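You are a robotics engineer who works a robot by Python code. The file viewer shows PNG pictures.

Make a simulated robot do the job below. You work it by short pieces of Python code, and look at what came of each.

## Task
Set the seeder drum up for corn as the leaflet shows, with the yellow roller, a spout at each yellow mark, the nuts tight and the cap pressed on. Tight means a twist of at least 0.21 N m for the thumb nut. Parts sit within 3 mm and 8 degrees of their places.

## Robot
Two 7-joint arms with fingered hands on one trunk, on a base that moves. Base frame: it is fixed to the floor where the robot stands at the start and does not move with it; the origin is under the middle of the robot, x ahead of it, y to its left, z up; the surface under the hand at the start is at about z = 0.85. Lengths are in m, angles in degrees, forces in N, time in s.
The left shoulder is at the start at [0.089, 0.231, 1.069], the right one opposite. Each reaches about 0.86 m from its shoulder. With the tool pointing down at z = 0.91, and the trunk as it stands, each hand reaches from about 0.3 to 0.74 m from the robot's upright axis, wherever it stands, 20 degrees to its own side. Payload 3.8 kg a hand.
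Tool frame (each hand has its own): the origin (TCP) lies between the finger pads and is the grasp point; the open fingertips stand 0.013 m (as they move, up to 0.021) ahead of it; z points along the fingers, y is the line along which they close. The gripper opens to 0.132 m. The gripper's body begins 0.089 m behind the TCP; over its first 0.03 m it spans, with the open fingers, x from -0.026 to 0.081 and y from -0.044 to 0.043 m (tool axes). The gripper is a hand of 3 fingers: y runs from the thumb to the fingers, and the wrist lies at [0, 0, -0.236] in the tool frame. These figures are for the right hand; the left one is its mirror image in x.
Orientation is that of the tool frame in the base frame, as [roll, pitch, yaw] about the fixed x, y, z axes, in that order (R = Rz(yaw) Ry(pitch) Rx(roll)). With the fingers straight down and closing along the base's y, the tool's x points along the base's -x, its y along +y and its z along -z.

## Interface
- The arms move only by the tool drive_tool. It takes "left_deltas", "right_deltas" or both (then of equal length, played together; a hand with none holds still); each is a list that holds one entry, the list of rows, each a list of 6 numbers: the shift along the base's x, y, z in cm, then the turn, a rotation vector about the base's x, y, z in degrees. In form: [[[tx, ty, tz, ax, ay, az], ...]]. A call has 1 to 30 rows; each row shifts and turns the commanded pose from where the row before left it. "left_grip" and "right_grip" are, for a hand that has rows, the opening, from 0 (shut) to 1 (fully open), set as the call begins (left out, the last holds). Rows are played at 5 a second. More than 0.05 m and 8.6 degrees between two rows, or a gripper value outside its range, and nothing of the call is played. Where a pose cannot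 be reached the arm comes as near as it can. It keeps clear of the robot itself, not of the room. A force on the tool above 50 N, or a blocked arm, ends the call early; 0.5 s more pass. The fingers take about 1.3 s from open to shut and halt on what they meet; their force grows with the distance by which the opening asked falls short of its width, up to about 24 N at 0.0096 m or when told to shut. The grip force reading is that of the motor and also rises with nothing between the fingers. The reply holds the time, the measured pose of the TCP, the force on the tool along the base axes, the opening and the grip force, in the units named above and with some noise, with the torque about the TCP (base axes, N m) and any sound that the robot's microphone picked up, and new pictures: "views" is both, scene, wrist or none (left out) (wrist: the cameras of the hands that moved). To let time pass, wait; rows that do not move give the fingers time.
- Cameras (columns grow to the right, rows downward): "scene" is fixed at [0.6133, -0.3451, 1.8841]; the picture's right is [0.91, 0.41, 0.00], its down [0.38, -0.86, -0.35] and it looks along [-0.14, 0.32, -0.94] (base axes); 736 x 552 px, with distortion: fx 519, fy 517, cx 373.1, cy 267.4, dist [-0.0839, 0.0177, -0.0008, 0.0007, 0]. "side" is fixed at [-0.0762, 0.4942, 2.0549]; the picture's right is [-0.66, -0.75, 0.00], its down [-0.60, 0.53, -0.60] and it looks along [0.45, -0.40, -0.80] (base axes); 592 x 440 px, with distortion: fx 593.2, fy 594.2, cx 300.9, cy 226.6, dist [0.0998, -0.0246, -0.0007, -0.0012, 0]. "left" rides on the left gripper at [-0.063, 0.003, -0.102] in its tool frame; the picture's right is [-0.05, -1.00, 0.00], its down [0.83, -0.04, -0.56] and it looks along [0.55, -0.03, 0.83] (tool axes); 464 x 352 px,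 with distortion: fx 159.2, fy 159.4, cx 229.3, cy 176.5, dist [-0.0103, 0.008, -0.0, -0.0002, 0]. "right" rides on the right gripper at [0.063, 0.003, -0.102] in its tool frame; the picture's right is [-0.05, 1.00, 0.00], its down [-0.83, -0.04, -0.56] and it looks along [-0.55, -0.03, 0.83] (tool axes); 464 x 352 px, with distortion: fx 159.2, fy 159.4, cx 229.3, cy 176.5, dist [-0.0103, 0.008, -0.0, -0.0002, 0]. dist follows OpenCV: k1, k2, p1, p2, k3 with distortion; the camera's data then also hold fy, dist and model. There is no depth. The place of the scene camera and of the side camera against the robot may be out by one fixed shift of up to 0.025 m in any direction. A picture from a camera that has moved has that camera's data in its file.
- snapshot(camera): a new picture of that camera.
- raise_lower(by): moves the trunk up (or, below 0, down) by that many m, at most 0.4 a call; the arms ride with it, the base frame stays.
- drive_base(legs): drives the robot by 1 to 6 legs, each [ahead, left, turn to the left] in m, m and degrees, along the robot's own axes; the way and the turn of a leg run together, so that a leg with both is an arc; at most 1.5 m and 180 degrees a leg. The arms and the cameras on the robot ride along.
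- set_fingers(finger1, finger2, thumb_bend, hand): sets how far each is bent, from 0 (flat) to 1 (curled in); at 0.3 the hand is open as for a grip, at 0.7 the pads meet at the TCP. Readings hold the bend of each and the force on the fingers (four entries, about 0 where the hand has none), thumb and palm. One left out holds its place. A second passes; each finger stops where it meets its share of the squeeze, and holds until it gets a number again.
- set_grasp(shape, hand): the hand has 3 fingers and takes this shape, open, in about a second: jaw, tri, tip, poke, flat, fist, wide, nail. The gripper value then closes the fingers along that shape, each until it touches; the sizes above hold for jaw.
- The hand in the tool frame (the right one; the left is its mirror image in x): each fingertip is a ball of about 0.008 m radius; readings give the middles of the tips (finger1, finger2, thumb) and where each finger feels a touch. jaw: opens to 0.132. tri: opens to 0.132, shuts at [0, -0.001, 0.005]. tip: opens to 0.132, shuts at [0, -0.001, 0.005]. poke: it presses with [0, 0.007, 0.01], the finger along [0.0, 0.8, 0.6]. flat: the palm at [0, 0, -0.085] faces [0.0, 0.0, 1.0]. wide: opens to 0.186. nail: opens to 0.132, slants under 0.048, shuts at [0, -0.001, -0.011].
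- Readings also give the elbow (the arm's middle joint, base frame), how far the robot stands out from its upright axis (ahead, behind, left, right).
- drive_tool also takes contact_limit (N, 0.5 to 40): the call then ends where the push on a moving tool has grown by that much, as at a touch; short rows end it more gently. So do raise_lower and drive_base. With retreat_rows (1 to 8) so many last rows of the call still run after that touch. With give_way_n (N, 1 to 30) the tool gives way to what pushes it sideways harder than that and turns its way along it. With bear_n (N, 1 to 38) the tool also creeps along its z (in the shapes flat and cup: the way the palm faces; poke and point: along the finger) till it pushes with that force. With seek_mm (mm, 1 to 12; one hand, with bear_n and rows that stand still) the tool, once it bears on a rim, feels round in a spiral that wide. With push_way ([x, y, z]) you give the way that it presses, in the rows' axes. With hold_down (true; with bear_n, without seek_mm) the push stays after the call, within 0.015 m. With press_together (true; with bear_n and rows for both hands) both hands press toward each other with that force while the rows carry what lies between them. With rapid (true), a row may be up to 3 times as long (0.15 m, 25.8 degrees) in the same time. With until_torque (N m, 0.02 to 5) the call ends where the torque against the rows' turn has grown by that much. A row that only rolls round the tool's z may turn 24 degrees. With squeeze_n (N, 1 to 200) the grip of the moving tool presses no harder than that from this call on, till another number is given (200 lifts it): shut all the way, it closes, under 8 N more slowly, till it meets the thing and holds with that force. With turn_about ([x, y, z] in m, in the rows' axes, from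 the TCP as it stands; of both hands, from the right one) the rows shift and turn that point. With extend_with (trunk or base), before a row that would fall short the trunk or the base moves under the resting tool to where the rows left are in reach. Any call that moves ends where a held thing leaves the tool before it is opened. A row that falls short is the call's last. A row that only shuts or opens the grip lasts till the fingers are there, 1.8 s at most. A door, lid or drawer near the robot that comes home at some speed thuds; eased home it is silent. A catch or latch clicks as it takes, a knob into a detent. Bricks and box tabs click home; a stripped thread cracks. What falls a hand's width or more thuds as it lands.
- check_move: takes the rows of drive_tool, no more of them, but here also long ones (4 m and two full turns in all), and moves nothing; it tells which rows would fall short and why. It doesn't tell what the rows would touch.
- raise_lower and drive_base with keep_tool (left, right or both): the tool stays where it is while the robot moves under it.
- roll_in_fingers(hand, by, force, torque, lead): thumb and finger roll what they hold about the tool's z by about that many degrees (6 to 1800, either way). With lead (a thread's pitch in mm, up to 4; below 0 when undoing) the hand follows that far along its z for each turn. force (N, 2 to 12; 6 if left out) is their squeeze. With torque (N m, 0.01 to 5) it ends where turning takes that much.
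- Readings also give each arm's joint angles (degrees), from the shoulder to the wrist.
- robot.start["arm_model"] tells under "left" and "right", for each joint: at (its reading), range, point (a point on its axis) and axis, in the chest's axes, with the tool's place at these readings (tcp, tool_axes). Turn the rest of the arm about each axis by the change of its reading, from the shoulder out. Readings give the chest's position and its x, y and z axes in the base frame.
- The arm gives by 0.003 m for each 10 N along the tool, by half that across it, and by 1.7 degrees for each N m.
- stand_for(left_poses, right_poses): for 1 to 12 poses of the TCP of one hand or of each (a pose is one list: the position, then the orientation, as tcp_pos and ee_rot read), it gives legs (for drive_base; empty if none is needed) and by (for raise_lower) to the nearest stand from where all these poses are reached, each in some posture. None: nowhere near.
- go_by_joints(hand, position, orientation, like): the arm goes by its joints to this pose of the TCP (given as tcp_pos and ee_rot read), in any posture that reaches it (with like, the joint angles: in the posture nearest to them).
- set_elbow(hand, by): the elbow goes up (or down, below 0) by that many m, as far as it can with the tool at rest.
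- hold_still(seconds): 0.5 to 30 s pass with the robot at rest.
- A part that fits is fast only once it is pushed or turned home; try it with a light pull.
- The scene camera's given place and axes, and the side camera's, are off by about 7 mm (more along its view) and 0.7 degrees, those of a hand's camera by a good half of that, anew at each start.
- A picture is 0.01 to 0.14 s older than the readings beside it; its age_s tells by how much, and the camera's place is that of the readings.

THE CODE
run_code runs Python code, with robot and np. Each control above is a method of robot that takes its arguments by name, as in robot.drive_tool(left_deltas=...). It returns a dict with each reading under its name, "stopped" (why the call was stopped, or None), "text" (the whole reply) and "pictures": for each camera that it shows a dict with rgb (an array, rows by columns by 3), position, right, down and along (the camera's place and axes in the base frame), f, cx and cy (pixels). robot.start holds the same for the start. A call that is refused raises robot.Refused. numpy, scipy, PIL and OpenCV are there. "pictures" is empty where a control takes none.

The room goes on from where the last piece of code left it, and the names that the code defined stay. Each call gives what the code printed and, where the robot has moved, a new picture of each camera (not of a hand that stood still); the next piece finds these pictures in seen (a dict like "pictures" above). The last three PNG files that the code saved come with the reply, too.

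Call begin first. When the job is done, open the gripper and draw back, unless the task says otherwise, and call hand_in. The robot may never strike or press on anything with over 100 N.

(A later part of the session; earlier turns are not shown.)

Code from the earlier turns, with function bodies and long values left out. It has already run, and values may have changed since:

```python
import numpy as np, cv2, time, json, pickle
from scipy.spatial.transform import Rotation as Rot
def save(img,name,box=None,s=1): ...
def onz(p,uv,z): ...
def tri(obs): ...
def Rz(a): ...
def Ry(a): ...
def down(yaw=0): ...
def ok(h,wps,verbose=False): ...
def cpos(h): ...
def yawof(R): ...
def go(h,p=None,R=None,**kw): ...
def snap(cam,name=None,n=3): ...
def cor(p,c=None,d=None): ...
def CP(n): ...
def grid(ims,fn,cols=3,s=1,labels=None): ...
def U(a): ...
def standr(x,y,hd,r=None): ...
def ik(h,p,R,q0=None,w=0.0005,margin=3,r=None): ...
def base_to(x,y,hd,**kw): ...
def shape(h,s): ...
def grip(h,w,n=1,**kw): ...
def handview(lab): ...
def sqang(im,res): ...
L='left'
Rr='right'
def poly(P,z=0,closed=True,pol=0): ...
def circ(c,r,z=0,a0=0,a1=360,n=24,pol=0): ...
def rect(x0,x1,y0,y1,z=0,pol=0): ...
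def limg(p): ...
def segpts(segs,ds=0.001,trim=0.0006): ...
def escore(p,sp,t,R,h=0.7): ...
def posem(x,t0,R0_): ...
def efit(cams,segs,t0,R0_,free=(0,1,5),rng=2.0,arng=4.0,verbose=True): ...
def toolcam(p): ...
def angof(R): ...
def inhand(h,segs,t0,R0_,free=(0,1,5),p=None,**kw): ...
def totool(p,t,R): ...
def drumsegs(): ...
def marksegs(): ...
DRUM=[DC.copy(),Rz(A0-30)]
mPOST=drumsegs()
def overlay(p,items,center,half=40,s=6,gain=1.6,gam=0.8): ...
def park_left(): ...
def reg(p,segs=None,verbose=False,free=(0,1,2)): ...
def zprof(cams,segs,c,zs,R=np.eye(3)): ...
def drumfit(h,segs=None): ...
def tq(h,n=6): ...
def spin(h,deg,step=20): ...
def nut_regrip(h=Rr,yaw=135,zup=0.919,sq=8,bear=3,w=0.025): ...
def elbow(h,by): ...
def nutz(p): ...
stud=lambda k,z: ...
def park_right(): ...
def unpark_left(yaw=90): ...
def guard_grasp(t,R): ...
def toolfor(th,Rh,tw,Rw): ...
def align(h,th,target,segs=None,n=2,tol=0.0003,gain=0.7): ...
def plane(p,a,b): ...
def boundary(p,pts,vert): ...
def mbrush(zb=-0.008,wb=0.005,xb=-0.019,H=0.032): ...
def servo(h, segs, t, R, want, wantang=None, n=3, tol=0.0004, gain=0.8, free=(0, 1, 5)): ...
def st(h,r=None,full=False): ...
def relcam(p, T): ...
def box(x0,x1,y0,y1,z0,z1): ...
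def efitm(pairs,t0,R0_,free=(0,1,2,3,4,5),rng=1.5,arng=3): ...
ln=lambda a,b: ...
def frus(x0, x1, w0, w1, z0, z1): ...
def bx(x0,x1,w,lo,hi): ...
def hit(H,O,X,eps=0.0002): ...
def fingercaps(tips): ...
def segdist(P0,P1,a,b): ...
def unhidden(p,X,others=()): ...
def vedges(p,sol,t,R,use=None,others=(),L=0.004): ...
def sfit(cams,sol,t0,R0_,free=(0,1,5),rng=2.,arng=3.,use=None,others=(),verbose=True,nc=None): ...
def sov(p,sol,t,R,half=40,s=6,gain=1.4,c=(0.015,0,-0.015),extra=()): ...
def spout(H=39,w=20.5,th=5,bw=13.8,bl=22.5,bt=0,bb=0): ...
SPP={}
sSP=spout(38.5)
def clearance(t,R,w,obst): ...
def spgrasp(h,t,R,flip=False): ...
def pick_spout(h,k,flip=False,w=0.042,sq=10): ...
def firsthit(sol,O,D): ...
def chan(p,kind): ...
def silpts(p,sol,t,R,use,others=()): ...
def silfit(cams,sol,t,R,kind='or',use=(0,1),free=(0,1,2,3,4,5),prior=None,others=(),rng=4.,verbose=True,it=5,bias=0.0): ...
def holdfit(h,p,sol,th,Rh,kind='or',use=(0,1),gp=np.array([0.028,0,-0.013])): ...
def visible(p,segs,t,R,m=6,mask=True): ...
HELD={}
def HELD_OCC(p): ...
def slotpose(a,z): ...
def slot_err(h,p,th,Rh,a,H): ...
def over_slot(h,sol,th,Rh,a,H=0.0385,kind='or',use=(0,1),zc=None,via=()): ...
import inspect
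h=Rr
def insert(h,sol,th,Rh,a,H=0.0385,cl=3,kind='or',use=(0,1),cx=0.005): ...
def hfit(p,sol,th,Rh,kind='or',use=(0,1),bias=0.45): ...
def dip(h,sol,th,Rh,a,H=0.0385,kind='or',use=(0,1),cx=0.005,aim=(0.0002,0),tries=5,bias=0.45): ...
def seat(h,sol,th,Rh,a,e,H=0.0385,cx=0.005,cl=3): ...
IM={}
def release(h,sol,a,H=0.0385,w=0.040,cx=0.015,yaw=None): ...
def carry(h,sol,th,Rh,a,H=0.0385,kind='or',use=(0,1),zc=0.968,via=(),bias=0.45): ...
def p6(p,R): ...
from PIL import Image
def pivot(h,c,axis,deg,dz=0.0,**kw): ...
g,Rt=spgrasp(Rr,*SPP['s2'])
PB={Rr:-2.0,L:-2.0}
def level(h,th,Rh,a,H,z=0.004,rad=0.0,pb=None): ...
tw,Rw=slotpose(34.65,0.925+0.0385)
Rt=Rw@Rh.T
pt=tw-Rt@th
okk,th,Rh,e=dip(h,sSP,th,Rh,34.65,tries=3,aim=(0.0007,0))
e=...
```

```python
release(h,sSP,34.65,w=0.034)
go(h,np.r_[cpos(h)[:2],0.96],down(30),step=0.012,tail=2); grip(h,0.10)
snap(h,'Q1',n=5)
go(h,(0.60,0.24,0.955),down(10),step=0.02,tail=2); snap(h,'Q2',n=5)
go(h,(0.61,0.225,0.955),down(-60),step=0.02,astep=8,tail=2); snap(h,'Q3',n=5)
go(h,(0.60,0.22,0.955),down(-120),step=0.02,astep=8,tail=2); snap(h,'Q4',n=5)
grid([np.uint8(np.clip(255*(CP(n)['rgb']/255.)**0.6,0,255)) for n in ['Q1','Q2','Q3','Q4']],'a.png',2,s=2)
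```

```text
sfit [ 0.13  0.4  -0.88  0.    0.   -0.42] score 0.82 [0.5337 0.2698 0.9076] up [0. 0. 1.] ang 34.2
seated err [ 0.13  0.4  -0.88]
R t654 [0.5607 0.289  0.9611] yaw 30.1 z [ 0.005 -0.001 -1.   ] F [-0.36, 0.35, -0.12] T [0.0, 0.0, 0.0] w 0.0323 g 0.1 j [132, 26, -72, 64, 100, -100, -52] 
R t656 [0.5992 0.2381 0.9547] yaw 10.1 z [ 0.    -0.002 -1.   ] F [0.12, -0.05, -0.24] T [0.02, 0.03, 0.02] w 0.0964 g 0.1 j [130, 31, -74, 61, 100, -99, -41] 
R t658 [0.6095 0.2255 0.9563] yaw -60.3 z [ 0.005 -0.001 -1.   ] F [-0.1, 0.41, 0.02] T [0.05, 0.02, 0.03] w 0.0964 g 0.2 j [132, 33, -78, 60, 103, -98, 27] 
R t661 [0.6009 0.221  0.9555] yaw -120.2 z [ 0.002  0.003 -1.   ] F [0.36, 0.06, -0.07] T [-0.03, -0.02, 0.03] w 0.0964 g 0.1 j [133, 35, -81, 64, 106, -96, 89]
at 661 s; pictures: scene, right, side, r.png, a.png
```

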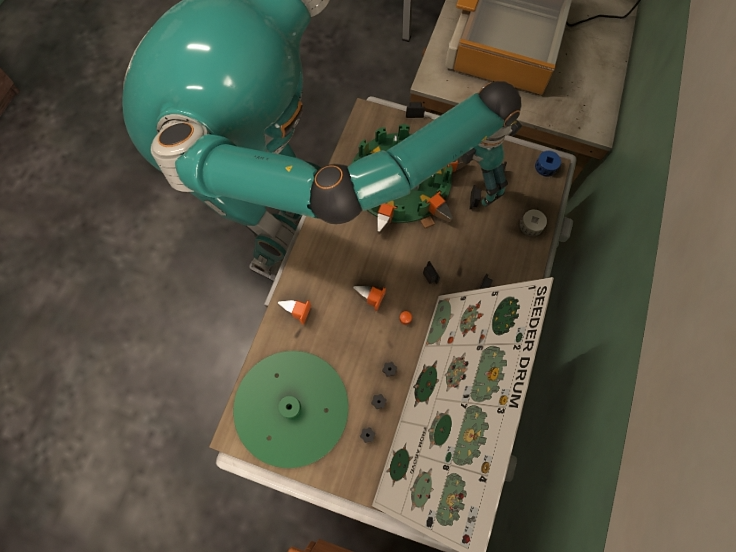

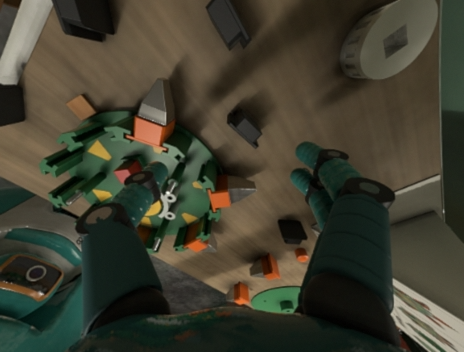

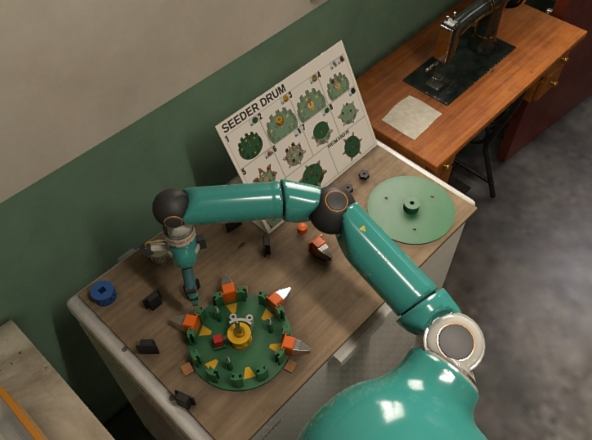

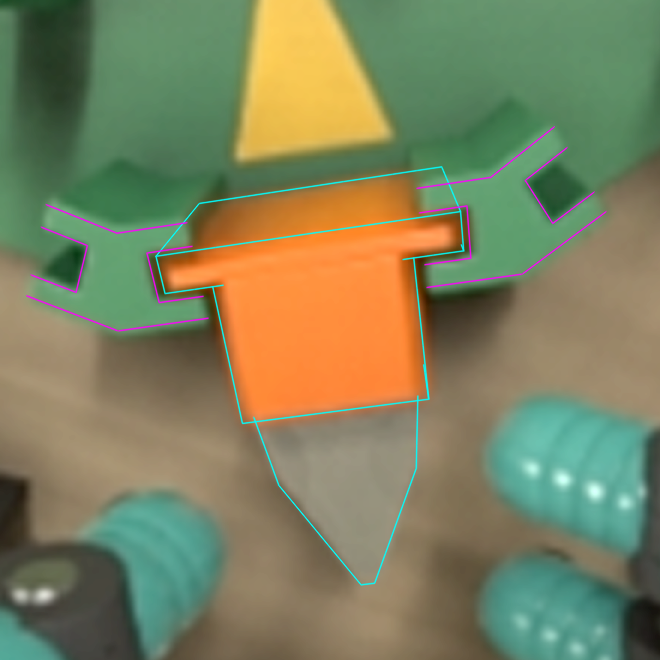

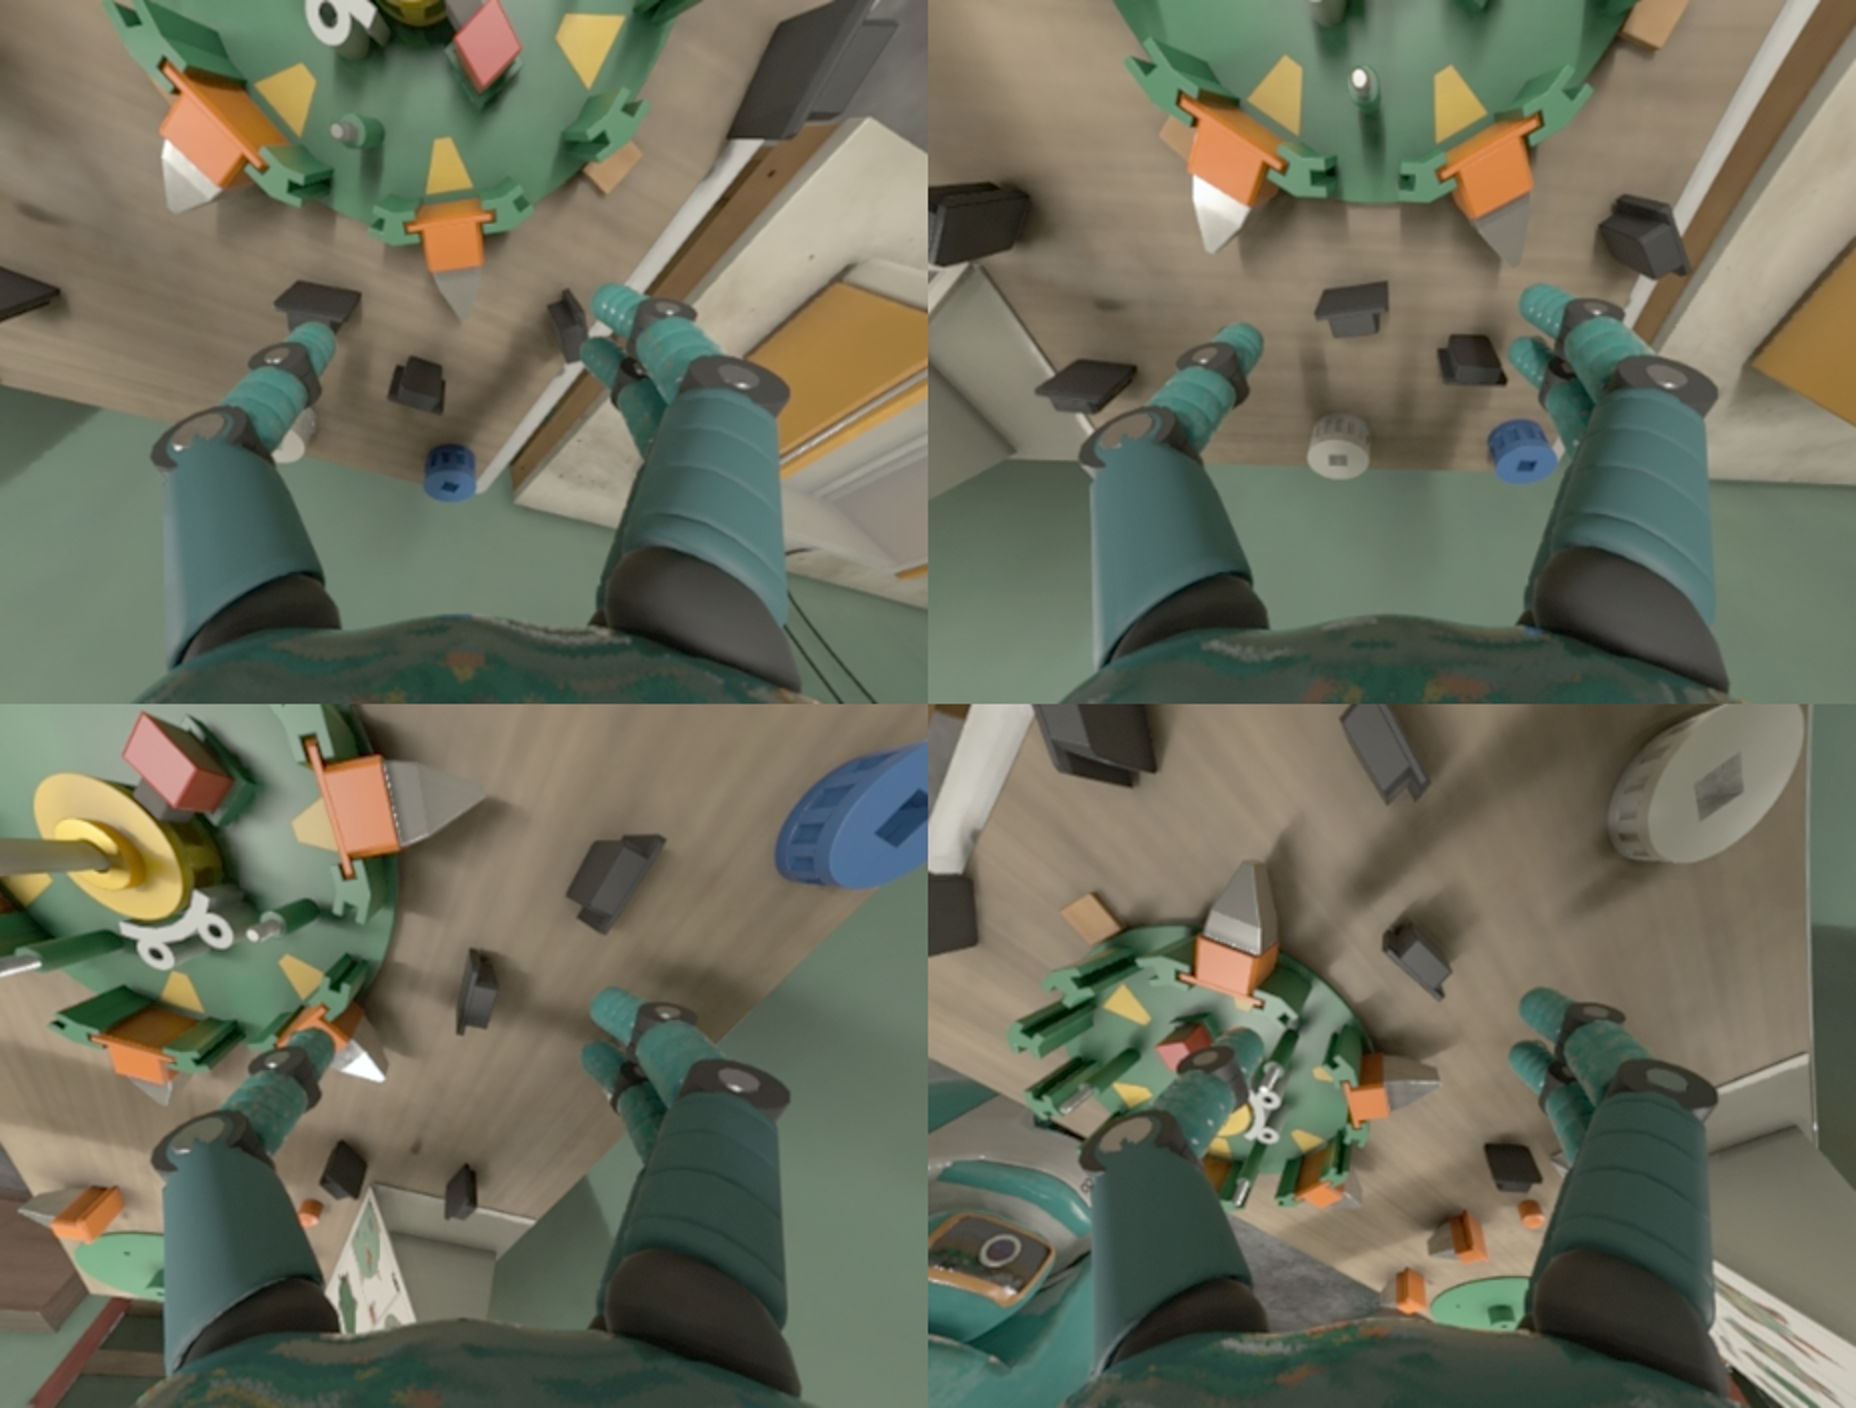

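```python
go(h,np.r_[cpos(h)[:2],1.01],step=0.02,quiet=True)
go(h,(0.52,0.08,1.02),down(-50),step=0.03,astep=8,quiet=True)
go(h,(0.46,-0.09,1.03),down(0),step=0.03,astep=8)
r=base_to(-0.01,-0.01,0)
unpark_left(60)
shape(L,'tip'); grip(L,0.042)
for k,a in [('s5',94.65),('s4',154.65)]:
    g,Rt=spgrasp(L,*SPP[k]); q,er=ik(L,g,Rt); print(k,q.round(),er)
    tw,Rw=slotpose(a,0.90); q,er=ik(L,tw+Rw[:,0]*0.028,down(a-180),q); print(a,q.round(),er)
```

```text
R t666 [ 0.4598 -0.0898  1.0318] yaw 0.5 z [-0.004  0.002 -1.   ] F [-0.5, -0.1, -0.7] T [0.02, 0.02, 0.02] w 0.0964 g 0.0 j [121, 92, -60, 108, 114, -110, -40] 
[-0.0111, -0.003, -0.3] [0.0354, -0.0027, 1.0523] None
L t669 [0.4085 0.5579 1.1214] yaw 64.0 z [ 0.331  0.431 -0.839] F [0.61, -0.02, -0.05] T [0.02, 0.02, 0.01] w 0.1194 g 0.0 j [134, 118, -68, 106, -99, 111, -14] 
R t669 [ 0.4289 -0.3128  1.0314] yaw 0.1 z [-0.003  0.002 -1.   ] F [-0.39, -0.35, -0.1] T [-0.02, -0.01, -0.02] w 0.0964 g 0.1 j [121, 92, -60, 108, 114, -110, -40] 
L t673 [0.5396 0.3006 1.0299] yaw 60.3 z [-0.001  0.005 -1.   ] F [-0.4, 0.1, 1.1] T [0.03, -0.01, 0.0] w 0.1194 g 0.1 j [129, 77, -73, 82, -74, 109, 8] 
[0.2996, 0.4413, 1.1625]
s5 [126.  30. -75.  80. -82.  93. -12.] 3.883694501264953e-05
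94.65 [ 113.   99.  -76.  115.  -75.   89. -133.] 0.00014798635608654362
s4 [131.  18. -74.  89. -80.  91.  14.] 2.9511907451867883e-05
154.65 [121. 103. -77. 140. -71.  86. -51.] 0.00014481930313094875
at 676 s; pictures: scene, right, left, side
```

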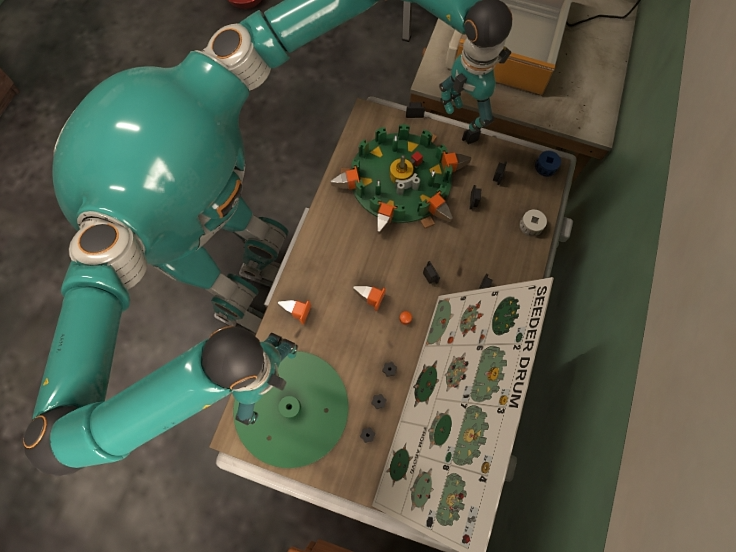

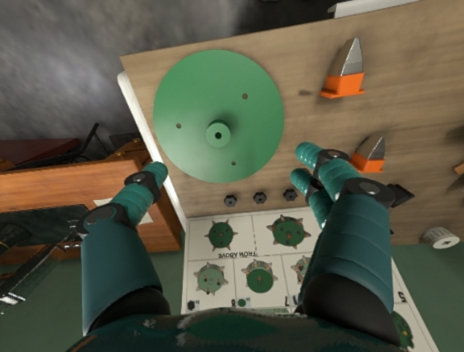

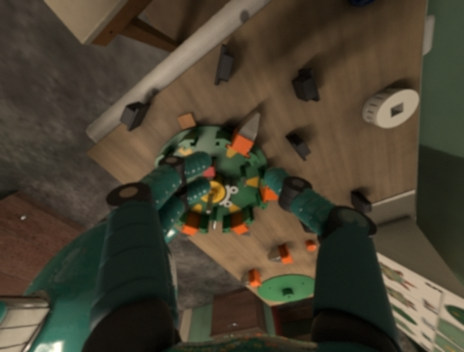

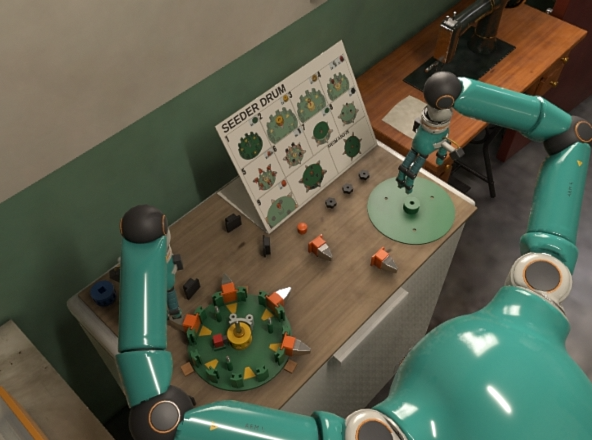

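```python
go(Rr,(0.42,-0.42,1.02),down(0),step=0.03)
h=L; g,Rt=spgrasp(L,*SPP['s5'])
go(h,(0.53,0.10,1.0),down(20),step=0.03,astep=8,quiet=True)
go(h,np.r_[g[:2],0.96],Rt,step=0.025,astep=8)
th,Rh=pick_spout(h,'s5',w=0.044)
th,Rh=hfit(snap(h,n=5),sSP,th,Rh); print(th*1e3,Rot.from_matrix(Rh).as_euler('xyz',degrees=True))
c=toolcam(snap(h,n=5)); save(sov(c,sSP,th,Rh,55,7),'b.png')
```

```text
R t677 [ 0.4211 -0.4205  1.0198] yaw 0.1 z [-0.005  0.003 -1.   ] F [0.5, 0.3, -0.1] T [-0.02, 0.02, 0.02] w 0.0964 g 0.0 j [113, 105, -58, 102, 111, -109, -60] 
L t681 [ 0.4961 -0.0706  0.96  ] yaw -0.1 z [ 0.002 -0.003 -1.   ] F [1.3, 0.7, -0.2] T [0.02, 0.03, -0.03] w 0.0429 g 0.0 j [131, 30, -71, 76, -78, 100, -14] 
sfit [ 0.22  0.18  0.    0.    0.   -0.62] score 0.83 [ 0.5244 -0.0716  0.9005] up [0. 0. 1.] ang 179.4
L t685 [ 0.4958 -0.0695  0.8925] yaw -0.6 z [ 0.003 -0.    -1.   ] F [-0.08, -0.31, -0.19] T [0.0, 0.0, 0.0] w 0.0443 g 0.0 j [125, 30, -75, 80, -82, 93, -13] 
sfit [0.41 0.2  0.   0.   0.   0.7 ] score 0.72 [ 0.524  -0.0717  0.9005] up [0. 0. 1.] ang -179.9
before [-28.059   -1.8007  -8.5083]
L t689 [ 0.4957 -0.0695  0.8926] yaw -0.6 z [ 0.003 -0.002 -1.   ] F [0.07, -0.06, 0.29] T [0.03, 0.02, 0.04] w 0.0193 g 10.2 j [125, 30, -75, 80, -82, 93, -13] 
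   el [0.4024, 0.214, 1.1078] tips [[-0.0117, 0.0196, 0.0053], [0.0124, 0.0145, 0.0052], [-0.0001, -0.0184, 0.0042]] ff [4.5, 3.7, 0.0, 0.0, 8.3, 0.0] bend [0.63, 0.66, 0.64]
   >> left_touch: [[-0.0121, 0.0145, 0.0053], [0.0092, 0.009, 0.0048], [-0.0009, -0.0123, 0.0038]]
sfit [-0.93 -2.31  0.    0.    0.    1.95] score 0.82 [-0.029   0.0005 -0.0085] up [-0.002 -0.    -1.   ] ang -2.7
sfit [-0.39  0.21  0.   -0.38 -1.9  -1.02] score 0.84 [-0.0294  0.0003 -0.0085] up [-0.036 -0.005 -0.999] ang -1.7
L t691 [ 0.4964 -0.0691  0.9117] yaw -0.6 z [ 0.003 -0.002 -1.   ] F [0.01, -0.04, -0.31] T [0.03, 0.01, -0.01] w 0.0202 g 9.6 j [127, 30, -74, 79, -81, 95, -13] 
sfit [ 0.37  0.    0.    0.84  0.57 -0.21] score 0.79 [-0.029   0.0003 -0.0085] up [-0.025  0.009 -1.   ] ang -1.5
[-30.6273   0.5643 -10.4885] [-178.6184    1.8834   -1.8064]
at 691 s; pictures: scene, right, left, side, a.png, b.png
```

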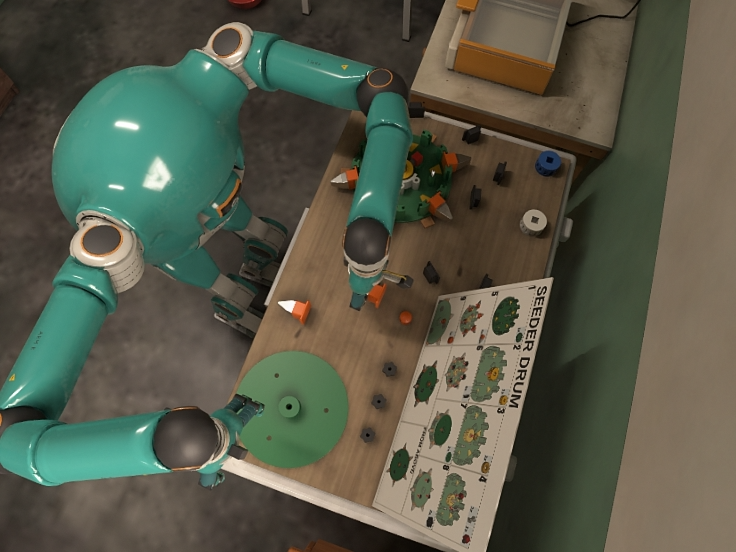

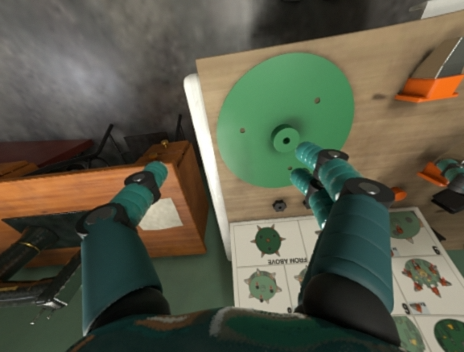

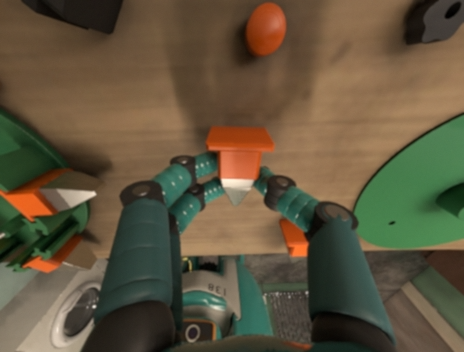

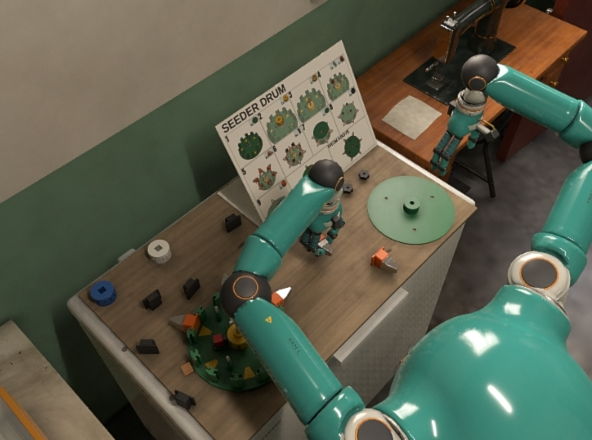

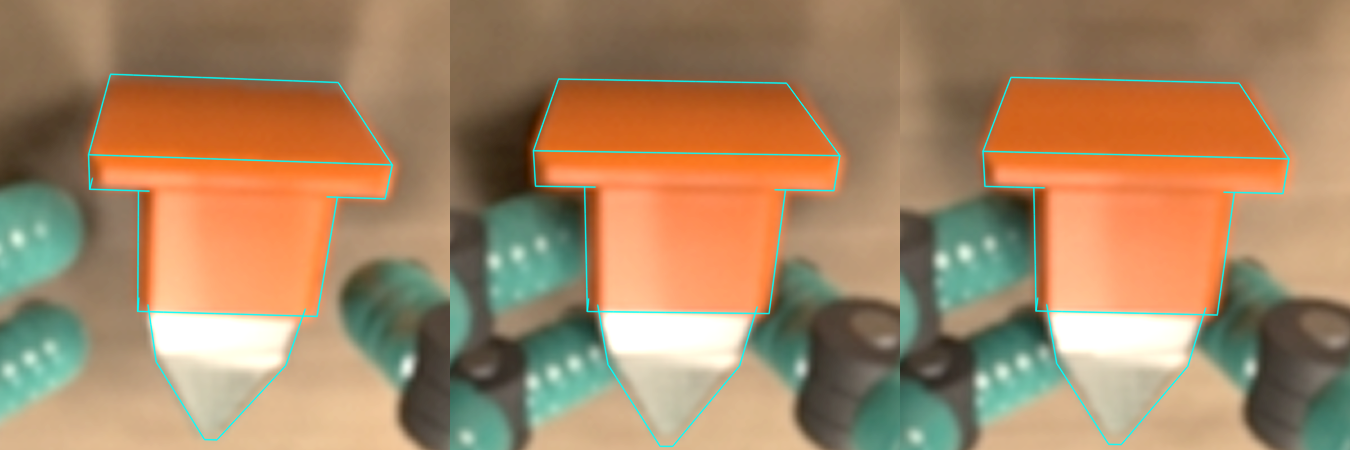

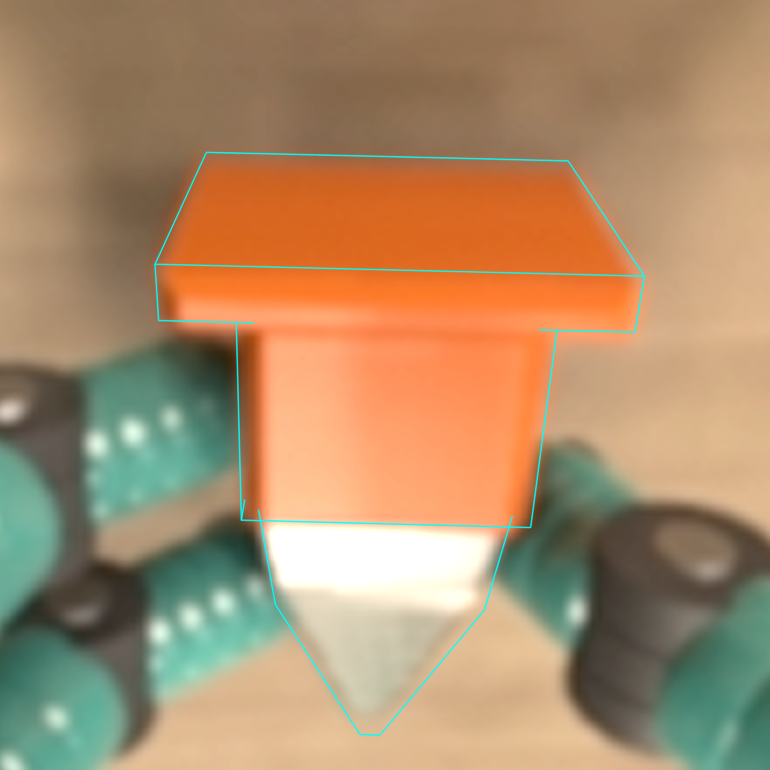

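```python
th,Rh=carry(h,sSP,th,Rh,94.65,zc=1.0,via=[(0.53,0.2,-40)])
p=reg(snap(h,'Q5',n=5)); T=p['T']; e,rv=slot_err(h,p,th,Rh,94.65,0.0385)
save(sov(p,sSP,T[0]+T[1]@th,T[1]@Rh,65,7,1.5,c=(0.005,0,-0.025),extra=[(visible(p,mPOST,*DRUM),*DRUM)]),'a.png')
```

```text
L t701 [0.4437 0.3406 0.9523] yaw -87.1 z [ 0.024 -0.03  -0.999] F [0.05, 0.29, -0.72] T [0.0, -0.01, 0.0] w 0.0196 g 10.6 j [108, 99, -62, 112, -72, 96, -135] 
inhand [-30.4  -0.2 -12.6] [179.4   1.   -1.5]
slot err rad,tan,z mm [-1.01 -1.61 16.7 ] rot [-1.8  0.8 -0.2] reg [ 0.3 -0.5 -0.3]
slot err rad,tan,z mm [ 0.76 -0.46  4.16] rot [ 0.2 -1.7 -0.2] reg [ 1.1  0.1 -0.5]
at 702 s; pictures: scene, left, side, a.png
```

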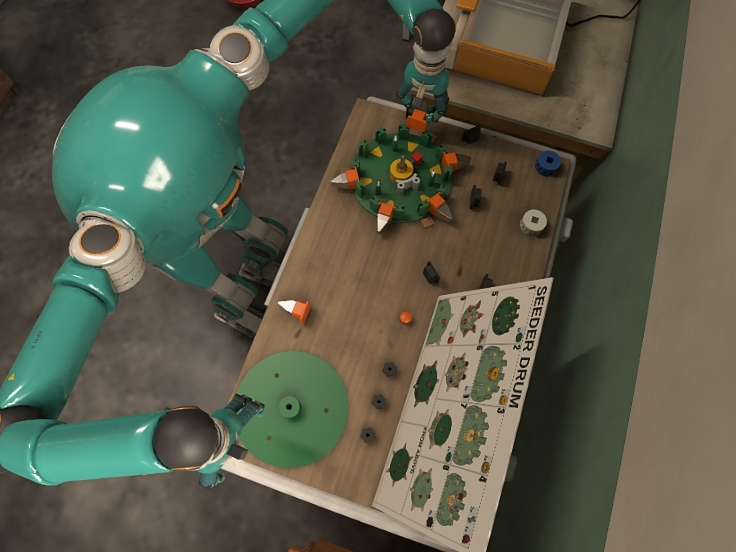

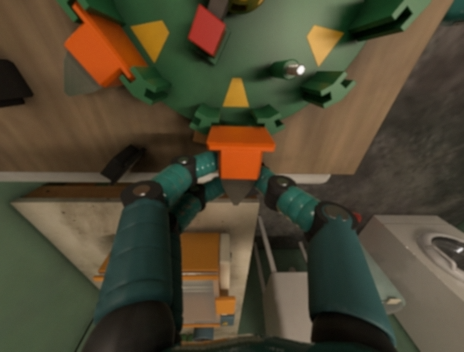

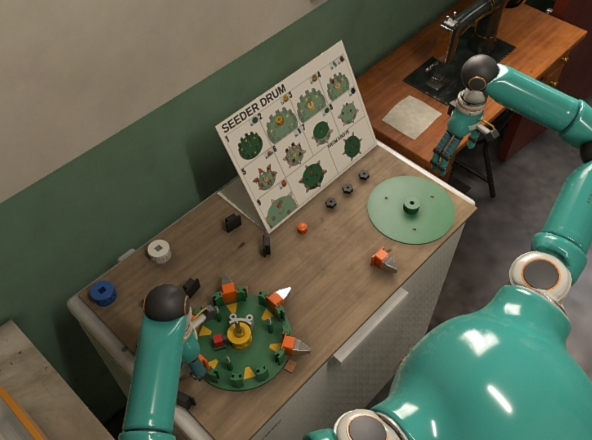

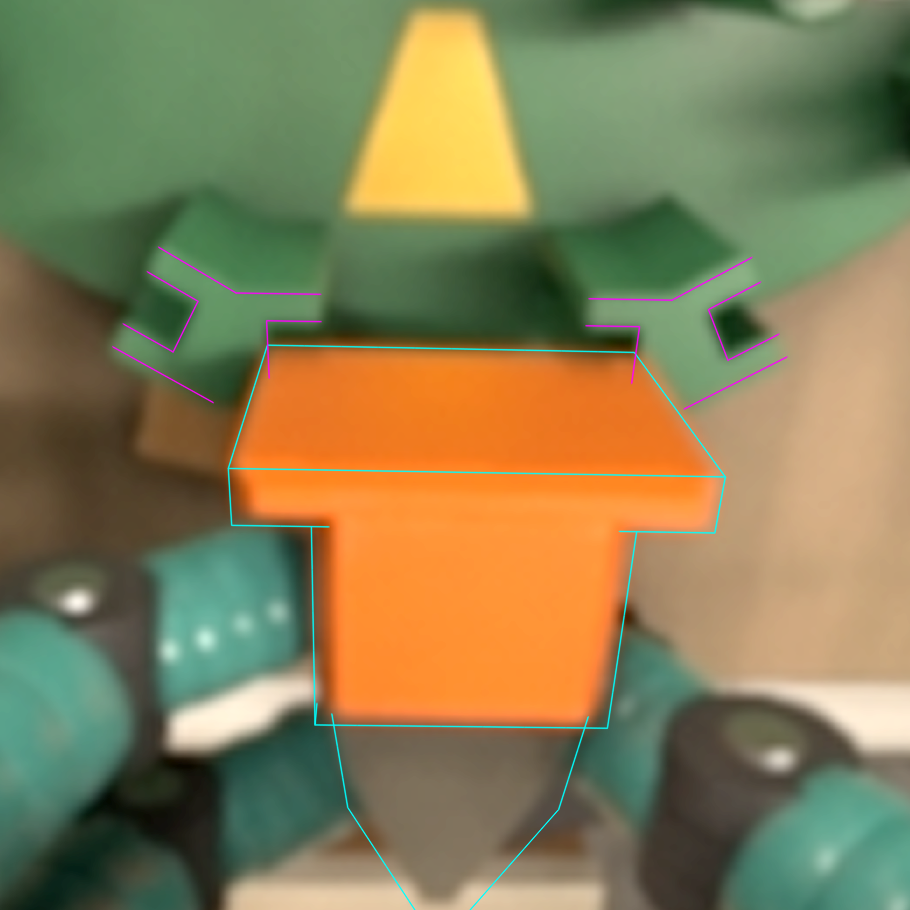

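```python
c=toolcam(p)
for b in [0.45,0.7,0.9,1.1]:
    t1,R1=silfit([c],sSP,np.r_[th[:2],-0.009],Rh,'or',(0,1),bias=b,prior=(np.r_[th[:2],-0.009],Rh,np.array([3,3,3,6,6,6.])),rng=4,it=6)
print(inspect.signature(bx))
def mkblank(H=0.0385,T=0.009,W=0.0276,zt=0.0,zb=0.0):
    return [bx(-0.0025,0.0025,-0.0205,0.0205,-H,0),bx(0.0025,0.0025+T,-W/2,W/2,-H+zb,-zt)]
sBL=mkblank(); print([(s['V'].min(0),s['V'].max(0)) for s in sBL])
Qs=[cor(CP(n)) if 'd' not in CP(n) else CP(n) for n in ['Q1','Q2','Q3','Q4']]
print([k for k in Qs[0] if k!='rgb'])
for n,uv in [('Q2',(213,157)),('Q3',(231,146)),('Q4',(238,128))]: print(n,onz(CP(n),uv,0.9005))
```

```text
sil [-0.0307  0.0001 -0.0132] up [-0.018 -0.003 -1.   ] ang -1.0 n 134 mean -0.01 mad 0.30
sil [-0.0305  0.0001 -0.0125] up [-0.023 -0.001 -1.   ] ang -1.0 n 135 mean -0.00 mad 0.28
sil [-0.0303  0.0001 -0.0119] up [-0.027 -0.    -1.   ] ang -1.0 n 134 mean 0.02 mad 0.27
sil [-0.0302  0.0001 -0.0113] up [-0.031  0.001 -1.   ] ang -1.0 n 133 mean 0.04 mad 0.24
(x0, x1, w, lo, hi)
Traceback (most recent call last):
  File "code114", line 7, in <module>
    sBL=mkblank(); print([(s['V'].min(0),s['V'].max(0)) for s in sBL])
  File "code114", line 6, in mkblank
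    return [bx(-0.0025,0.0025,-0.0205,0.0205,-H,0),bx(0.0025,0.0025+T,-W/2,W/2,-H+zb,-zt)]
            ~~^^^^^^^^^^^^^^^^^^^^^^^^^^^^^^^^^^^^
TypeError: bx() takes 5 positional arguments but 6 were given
at 702 s; pictures: none, as the robot has not moved
```

```python
t_=bx(-0.0025,0.0025,0.0205,-0.0385,0); print(t_['V'].min(0),t_['V'].max(0))
Qs={n:CP(n) for n in ['Q1','Q2','Q3','Q4']}
print([k for k in Qs['Q1'] if k!='rgb'])
for n,uv in [('Q2',(213,157)),('Q3',(231,146)),('Q4',(238,128))]: print(n,onz(CP(n),uv,0.9005))
def crop(p,uv,half=30,s=8,gam=0.55,gain=1.3):
    u,v=map(int,uv); a=np.pad(p['rgb'],((half,half),(half,half),(0,0)))[v:v+2*half,u:u+2*half]
    a=np.uint8(np.clip(255*(gain*a/255.)**gam,0,255)); return np.array(Image.fromarray(a).resize((2*half*s,2*half*s),Image.BICUBIC))
grid([crop(Qs['Q2'],(213,155)),crop(Qs['Q3'],(238,143)),crop(Qs['Q4'],(245,128)),crop(Qs['Q3'],(308,90)),crop(Qs['Q2'],(272,180)),crop(Qs['Q2'],(358,118))],'a.png',3)
```

```text
[-0. -0. -0.] [0. 0. 0.]
['position', 'right', 'down', 'along', 'f', 'cx', 'cy', 'fy', 'dist', 'model', 'age_s', 'tcp', 'R', 'tips', 'cmd', 'q', 'cam', 'T0', 'T']
Q2 [0.6179 0.2229 0.9005]
Q3 [0.6132 0.2229 0.9005]
Q4 [0.6168 0.229  0.9005]
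at 702 s; pictures: a.png
```

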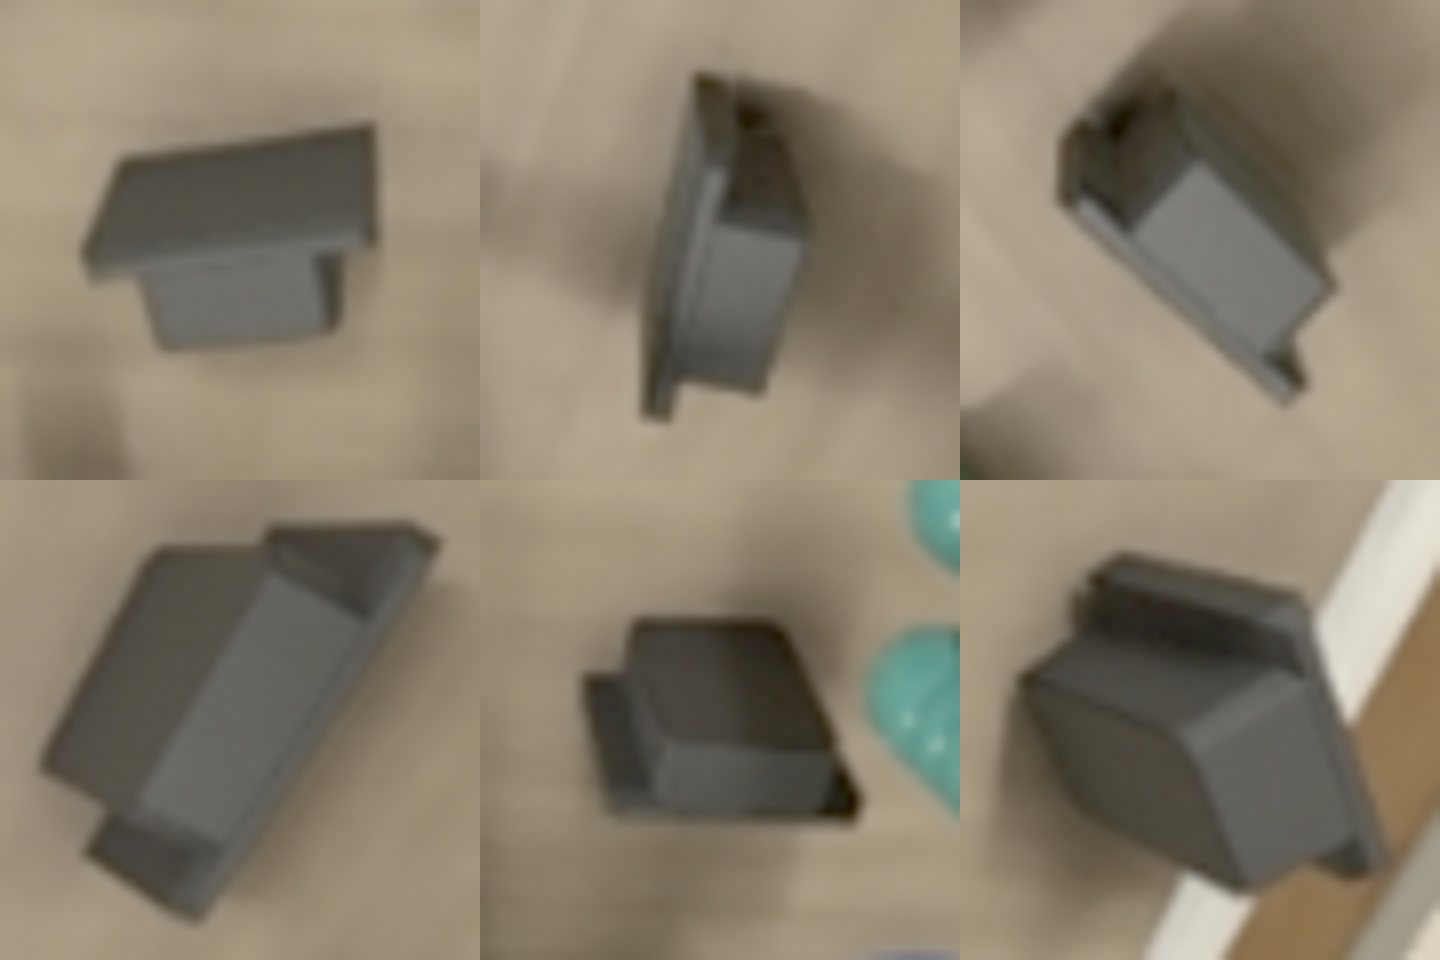

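```python
t_=bx(-2.5,2.5,20.5,-38.5,0); print(t_['V'].min(0)*1e3,t_['V'].max(0)*1e3)
k_=1 if abs(t_['V'].max(0)[1]-0.0205)<1e-4 else 2
def mkblank(H=38.5,T=13,W=27.6,F=41,t=5): return [bx(-t/2,t/2,k_*F/2,-H,0),bx(t/2,t/2+T,k_*W/2,-H,0)]
QQ={n:cor(Qs[n]) for n in Qs}
for n in QQ:
    try: QQ[n]=reg(Qs[n]); print(n,QQ[n]['d'][:3]*1e3)
    except Exception as ex: print(n,ex)
cams=[QQ[n] for n in ['Q2','Q3','Q4']]
t0,R0=np.array([0.616,0.223,0.9005]),Rz(15)
t0,R0=sfit(cams,mkblank(),t0,R0,free=(0,1,5),rng=3,arng=10)
for T_ in [11,12,13,14]:
    print(T_,end=' '); t1,R1=silfit(cams,mkblank(T=T_),t0,R0,'blk',(0,1),free=(0,1,2,5),bias=0.0)
sBL=mkblank(T=12.5); t1,R1=silfit(cams,sBL,t0,R0,'blk',(0,1),free=(0,1,5),bias=0.0)
grid([sov(c_,sBL,t1,R1,30,8,2.2,c=(0.005,0,-0.015)) for c_ in cams],'a.png',3)
```

```text
[ -2.5 -20.5 -38.5] [ 2.5 20.5  0. ]
Q1 [ 0.3842 -0.3697  0.0233]
Q2 [ 0.2716 -0.6712 -0.2358]
Q3 [-0.1587 -0.159  -0.5236]
Q4 [0.2479 0.3165 0.0123]
sfit [ 0.43 -3.05  0.    0.    0.    0.59] score 0.86 [0.6172 0.2202 0.9005] up [0. 0. 1.] ang 15.6
11 sil [0.6169 0.223  0.901 ] up [0. 0. 1.] ang 12.3 n 209 mean 0.42 mad 0.71
12 sil [0.6175 0.2209 0.8992] up [0. 0. 1.] ang 22.0 n 212 mean 0.42 mad 0.79
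13 sil [0.6167 0.2198 0.8994] up [0. 0. 1.] ang 27.9 n 241 mean 0.31 mad 0.66
14 sil [0.6168 0.2196 0.8982] up [0. 0. 1.] ang 28.3 n 241 mean 0.30 mad 0.62
sil [0.6169 0.2197 0.9005] up [0. 0. 1.] ang 28.1 n 237 mean 0.35 mad 0.66
at 702 s; pictures: a.png
```

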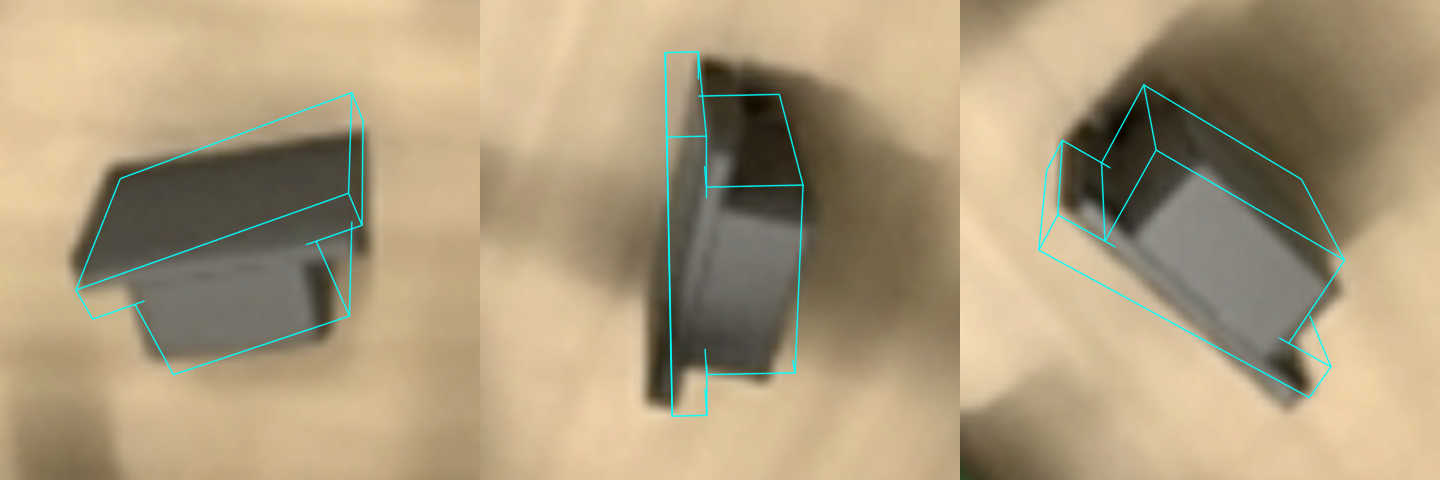

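```python
cen={'Q2':(213,155,0),'Q3':(238,143,480),'Q4':(245,128,960)}
def px(n,X,Y): u,v,o=cen[n]; return (u-30+(X-o)/8-0.5+1/16, v-30+Y/8-0.5+1/16)
pts={'A':[(92,280),(672,420),(1307,385)],'B':[(160,350),(765,393),(1337,288)],'C':[(325,332),(805,238),(1197,160)],'D':[(378,243),(725,165),(1082,190)],'E':[(83,252),(643,417),(1287,405)]}
P={}
for k,v in pts.items():
    r_=tri([(QQ[n],px(n,*xy)) for n,xy in zip(['Q2','Q3','Q4'],v)]); P[k]=r_[0] if isinstance(r_,tuple) else r_; print(k,r_)
d=P['D']-P['A']; print('flange',np.linalg.norm(d)*1e3,np.degrees(np.arctan2(d[1],d[0]))-90,'boss w',np.linalg.norm(P['C']-P['B'])*1e3,'depth',np.linalg.norm((P['B']+P['C'])/2-(P['A']+P['D'])/2)*1e3,'t',np.linalg.norm(P['A']-P['E'])*1e3)
a0=np.degrees(np.arctan2(d[1],d[0]))-90; t0=(P['A']+P['D'])/2-U(a0)*0.0025; t0[2]=0.9005
best=[]
for T_ in [10,11,12,13]:
    print(T_,end=' '); t1,R1=sfit(cams,mkblank(T=T_),t0,Rz(a0),free=(0,1,2,5),rng=0.8,arng=2)
sBL=mkblank(T=12); t1,R1=sfit(cams,sBL,t0,Rz(a0),free=(0,1,5),rng=0.8,arng=2)
grid([sov(c_,sBL,t1,R1,30,8,2.2,c=(0.005,0,-0.015)) for c_ in cams],'a.png',3)
```

```text
A (array([0.6249, 0.201 , 0.8987]), [0.0617151966821585, 0.2643124981502678, 0.2682010186580084])
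B (array([0.6345, 0.2113, 0.8998]), [0.2475929736460672, 0.45899053902640463, 0.2944880166748309])
C (array([0.6273, 0.2348, 0.9013]), [0.3694243990193419, 0.367441151227462, 0.08375628499066187])
D (array([0.6133, 0.2396, 0.901 ]), [0.7680709076719703, 0.7340649248937052, 0.5754517903568794])
E (array([0.6211, 0.1995, 0.8979]), [0.14291028851256055, 0.11100686129798946, 0.21158307324986397])
flange 40.30493482954679 16.83933037406638 boss w 24.628444852659257 depth 12.156316053666204 t 4.170115431361761
10 sfit [ 1.49  0.39  1.02  0.    0.   -1.79] score 0.90 [0.618  0.2204 0.9015] up [0. 0. 1.] ang 15.0
11 sfit [ 1.13  0.38  0.91  0.    0.   -1.25] score 0.94 [0.6177 0.2203 0.9014] up [0. 0. 1.] ang 15.6
12 sfit [ 0.81  0.41  0.33  0.    0.   -1.31] score 0.92 [0.6173 0.2202 0.9008] up [0. 0. 1.] ang 15.5
13 sfit [ 0.69  0.35 -0.44  0.    0.   -1.23] score 0.86 [0.6173 0.2201 0.9001] up [0. 0. 1.] ang 15.6
sfit [ 0.81  0.37  0.    0.    0.   -1.3 ] score 0.92 [0.6174 0.2202 0.9005] up [0. 0. 1.] ang 15.5
at 702 s; pictures: a.png
```

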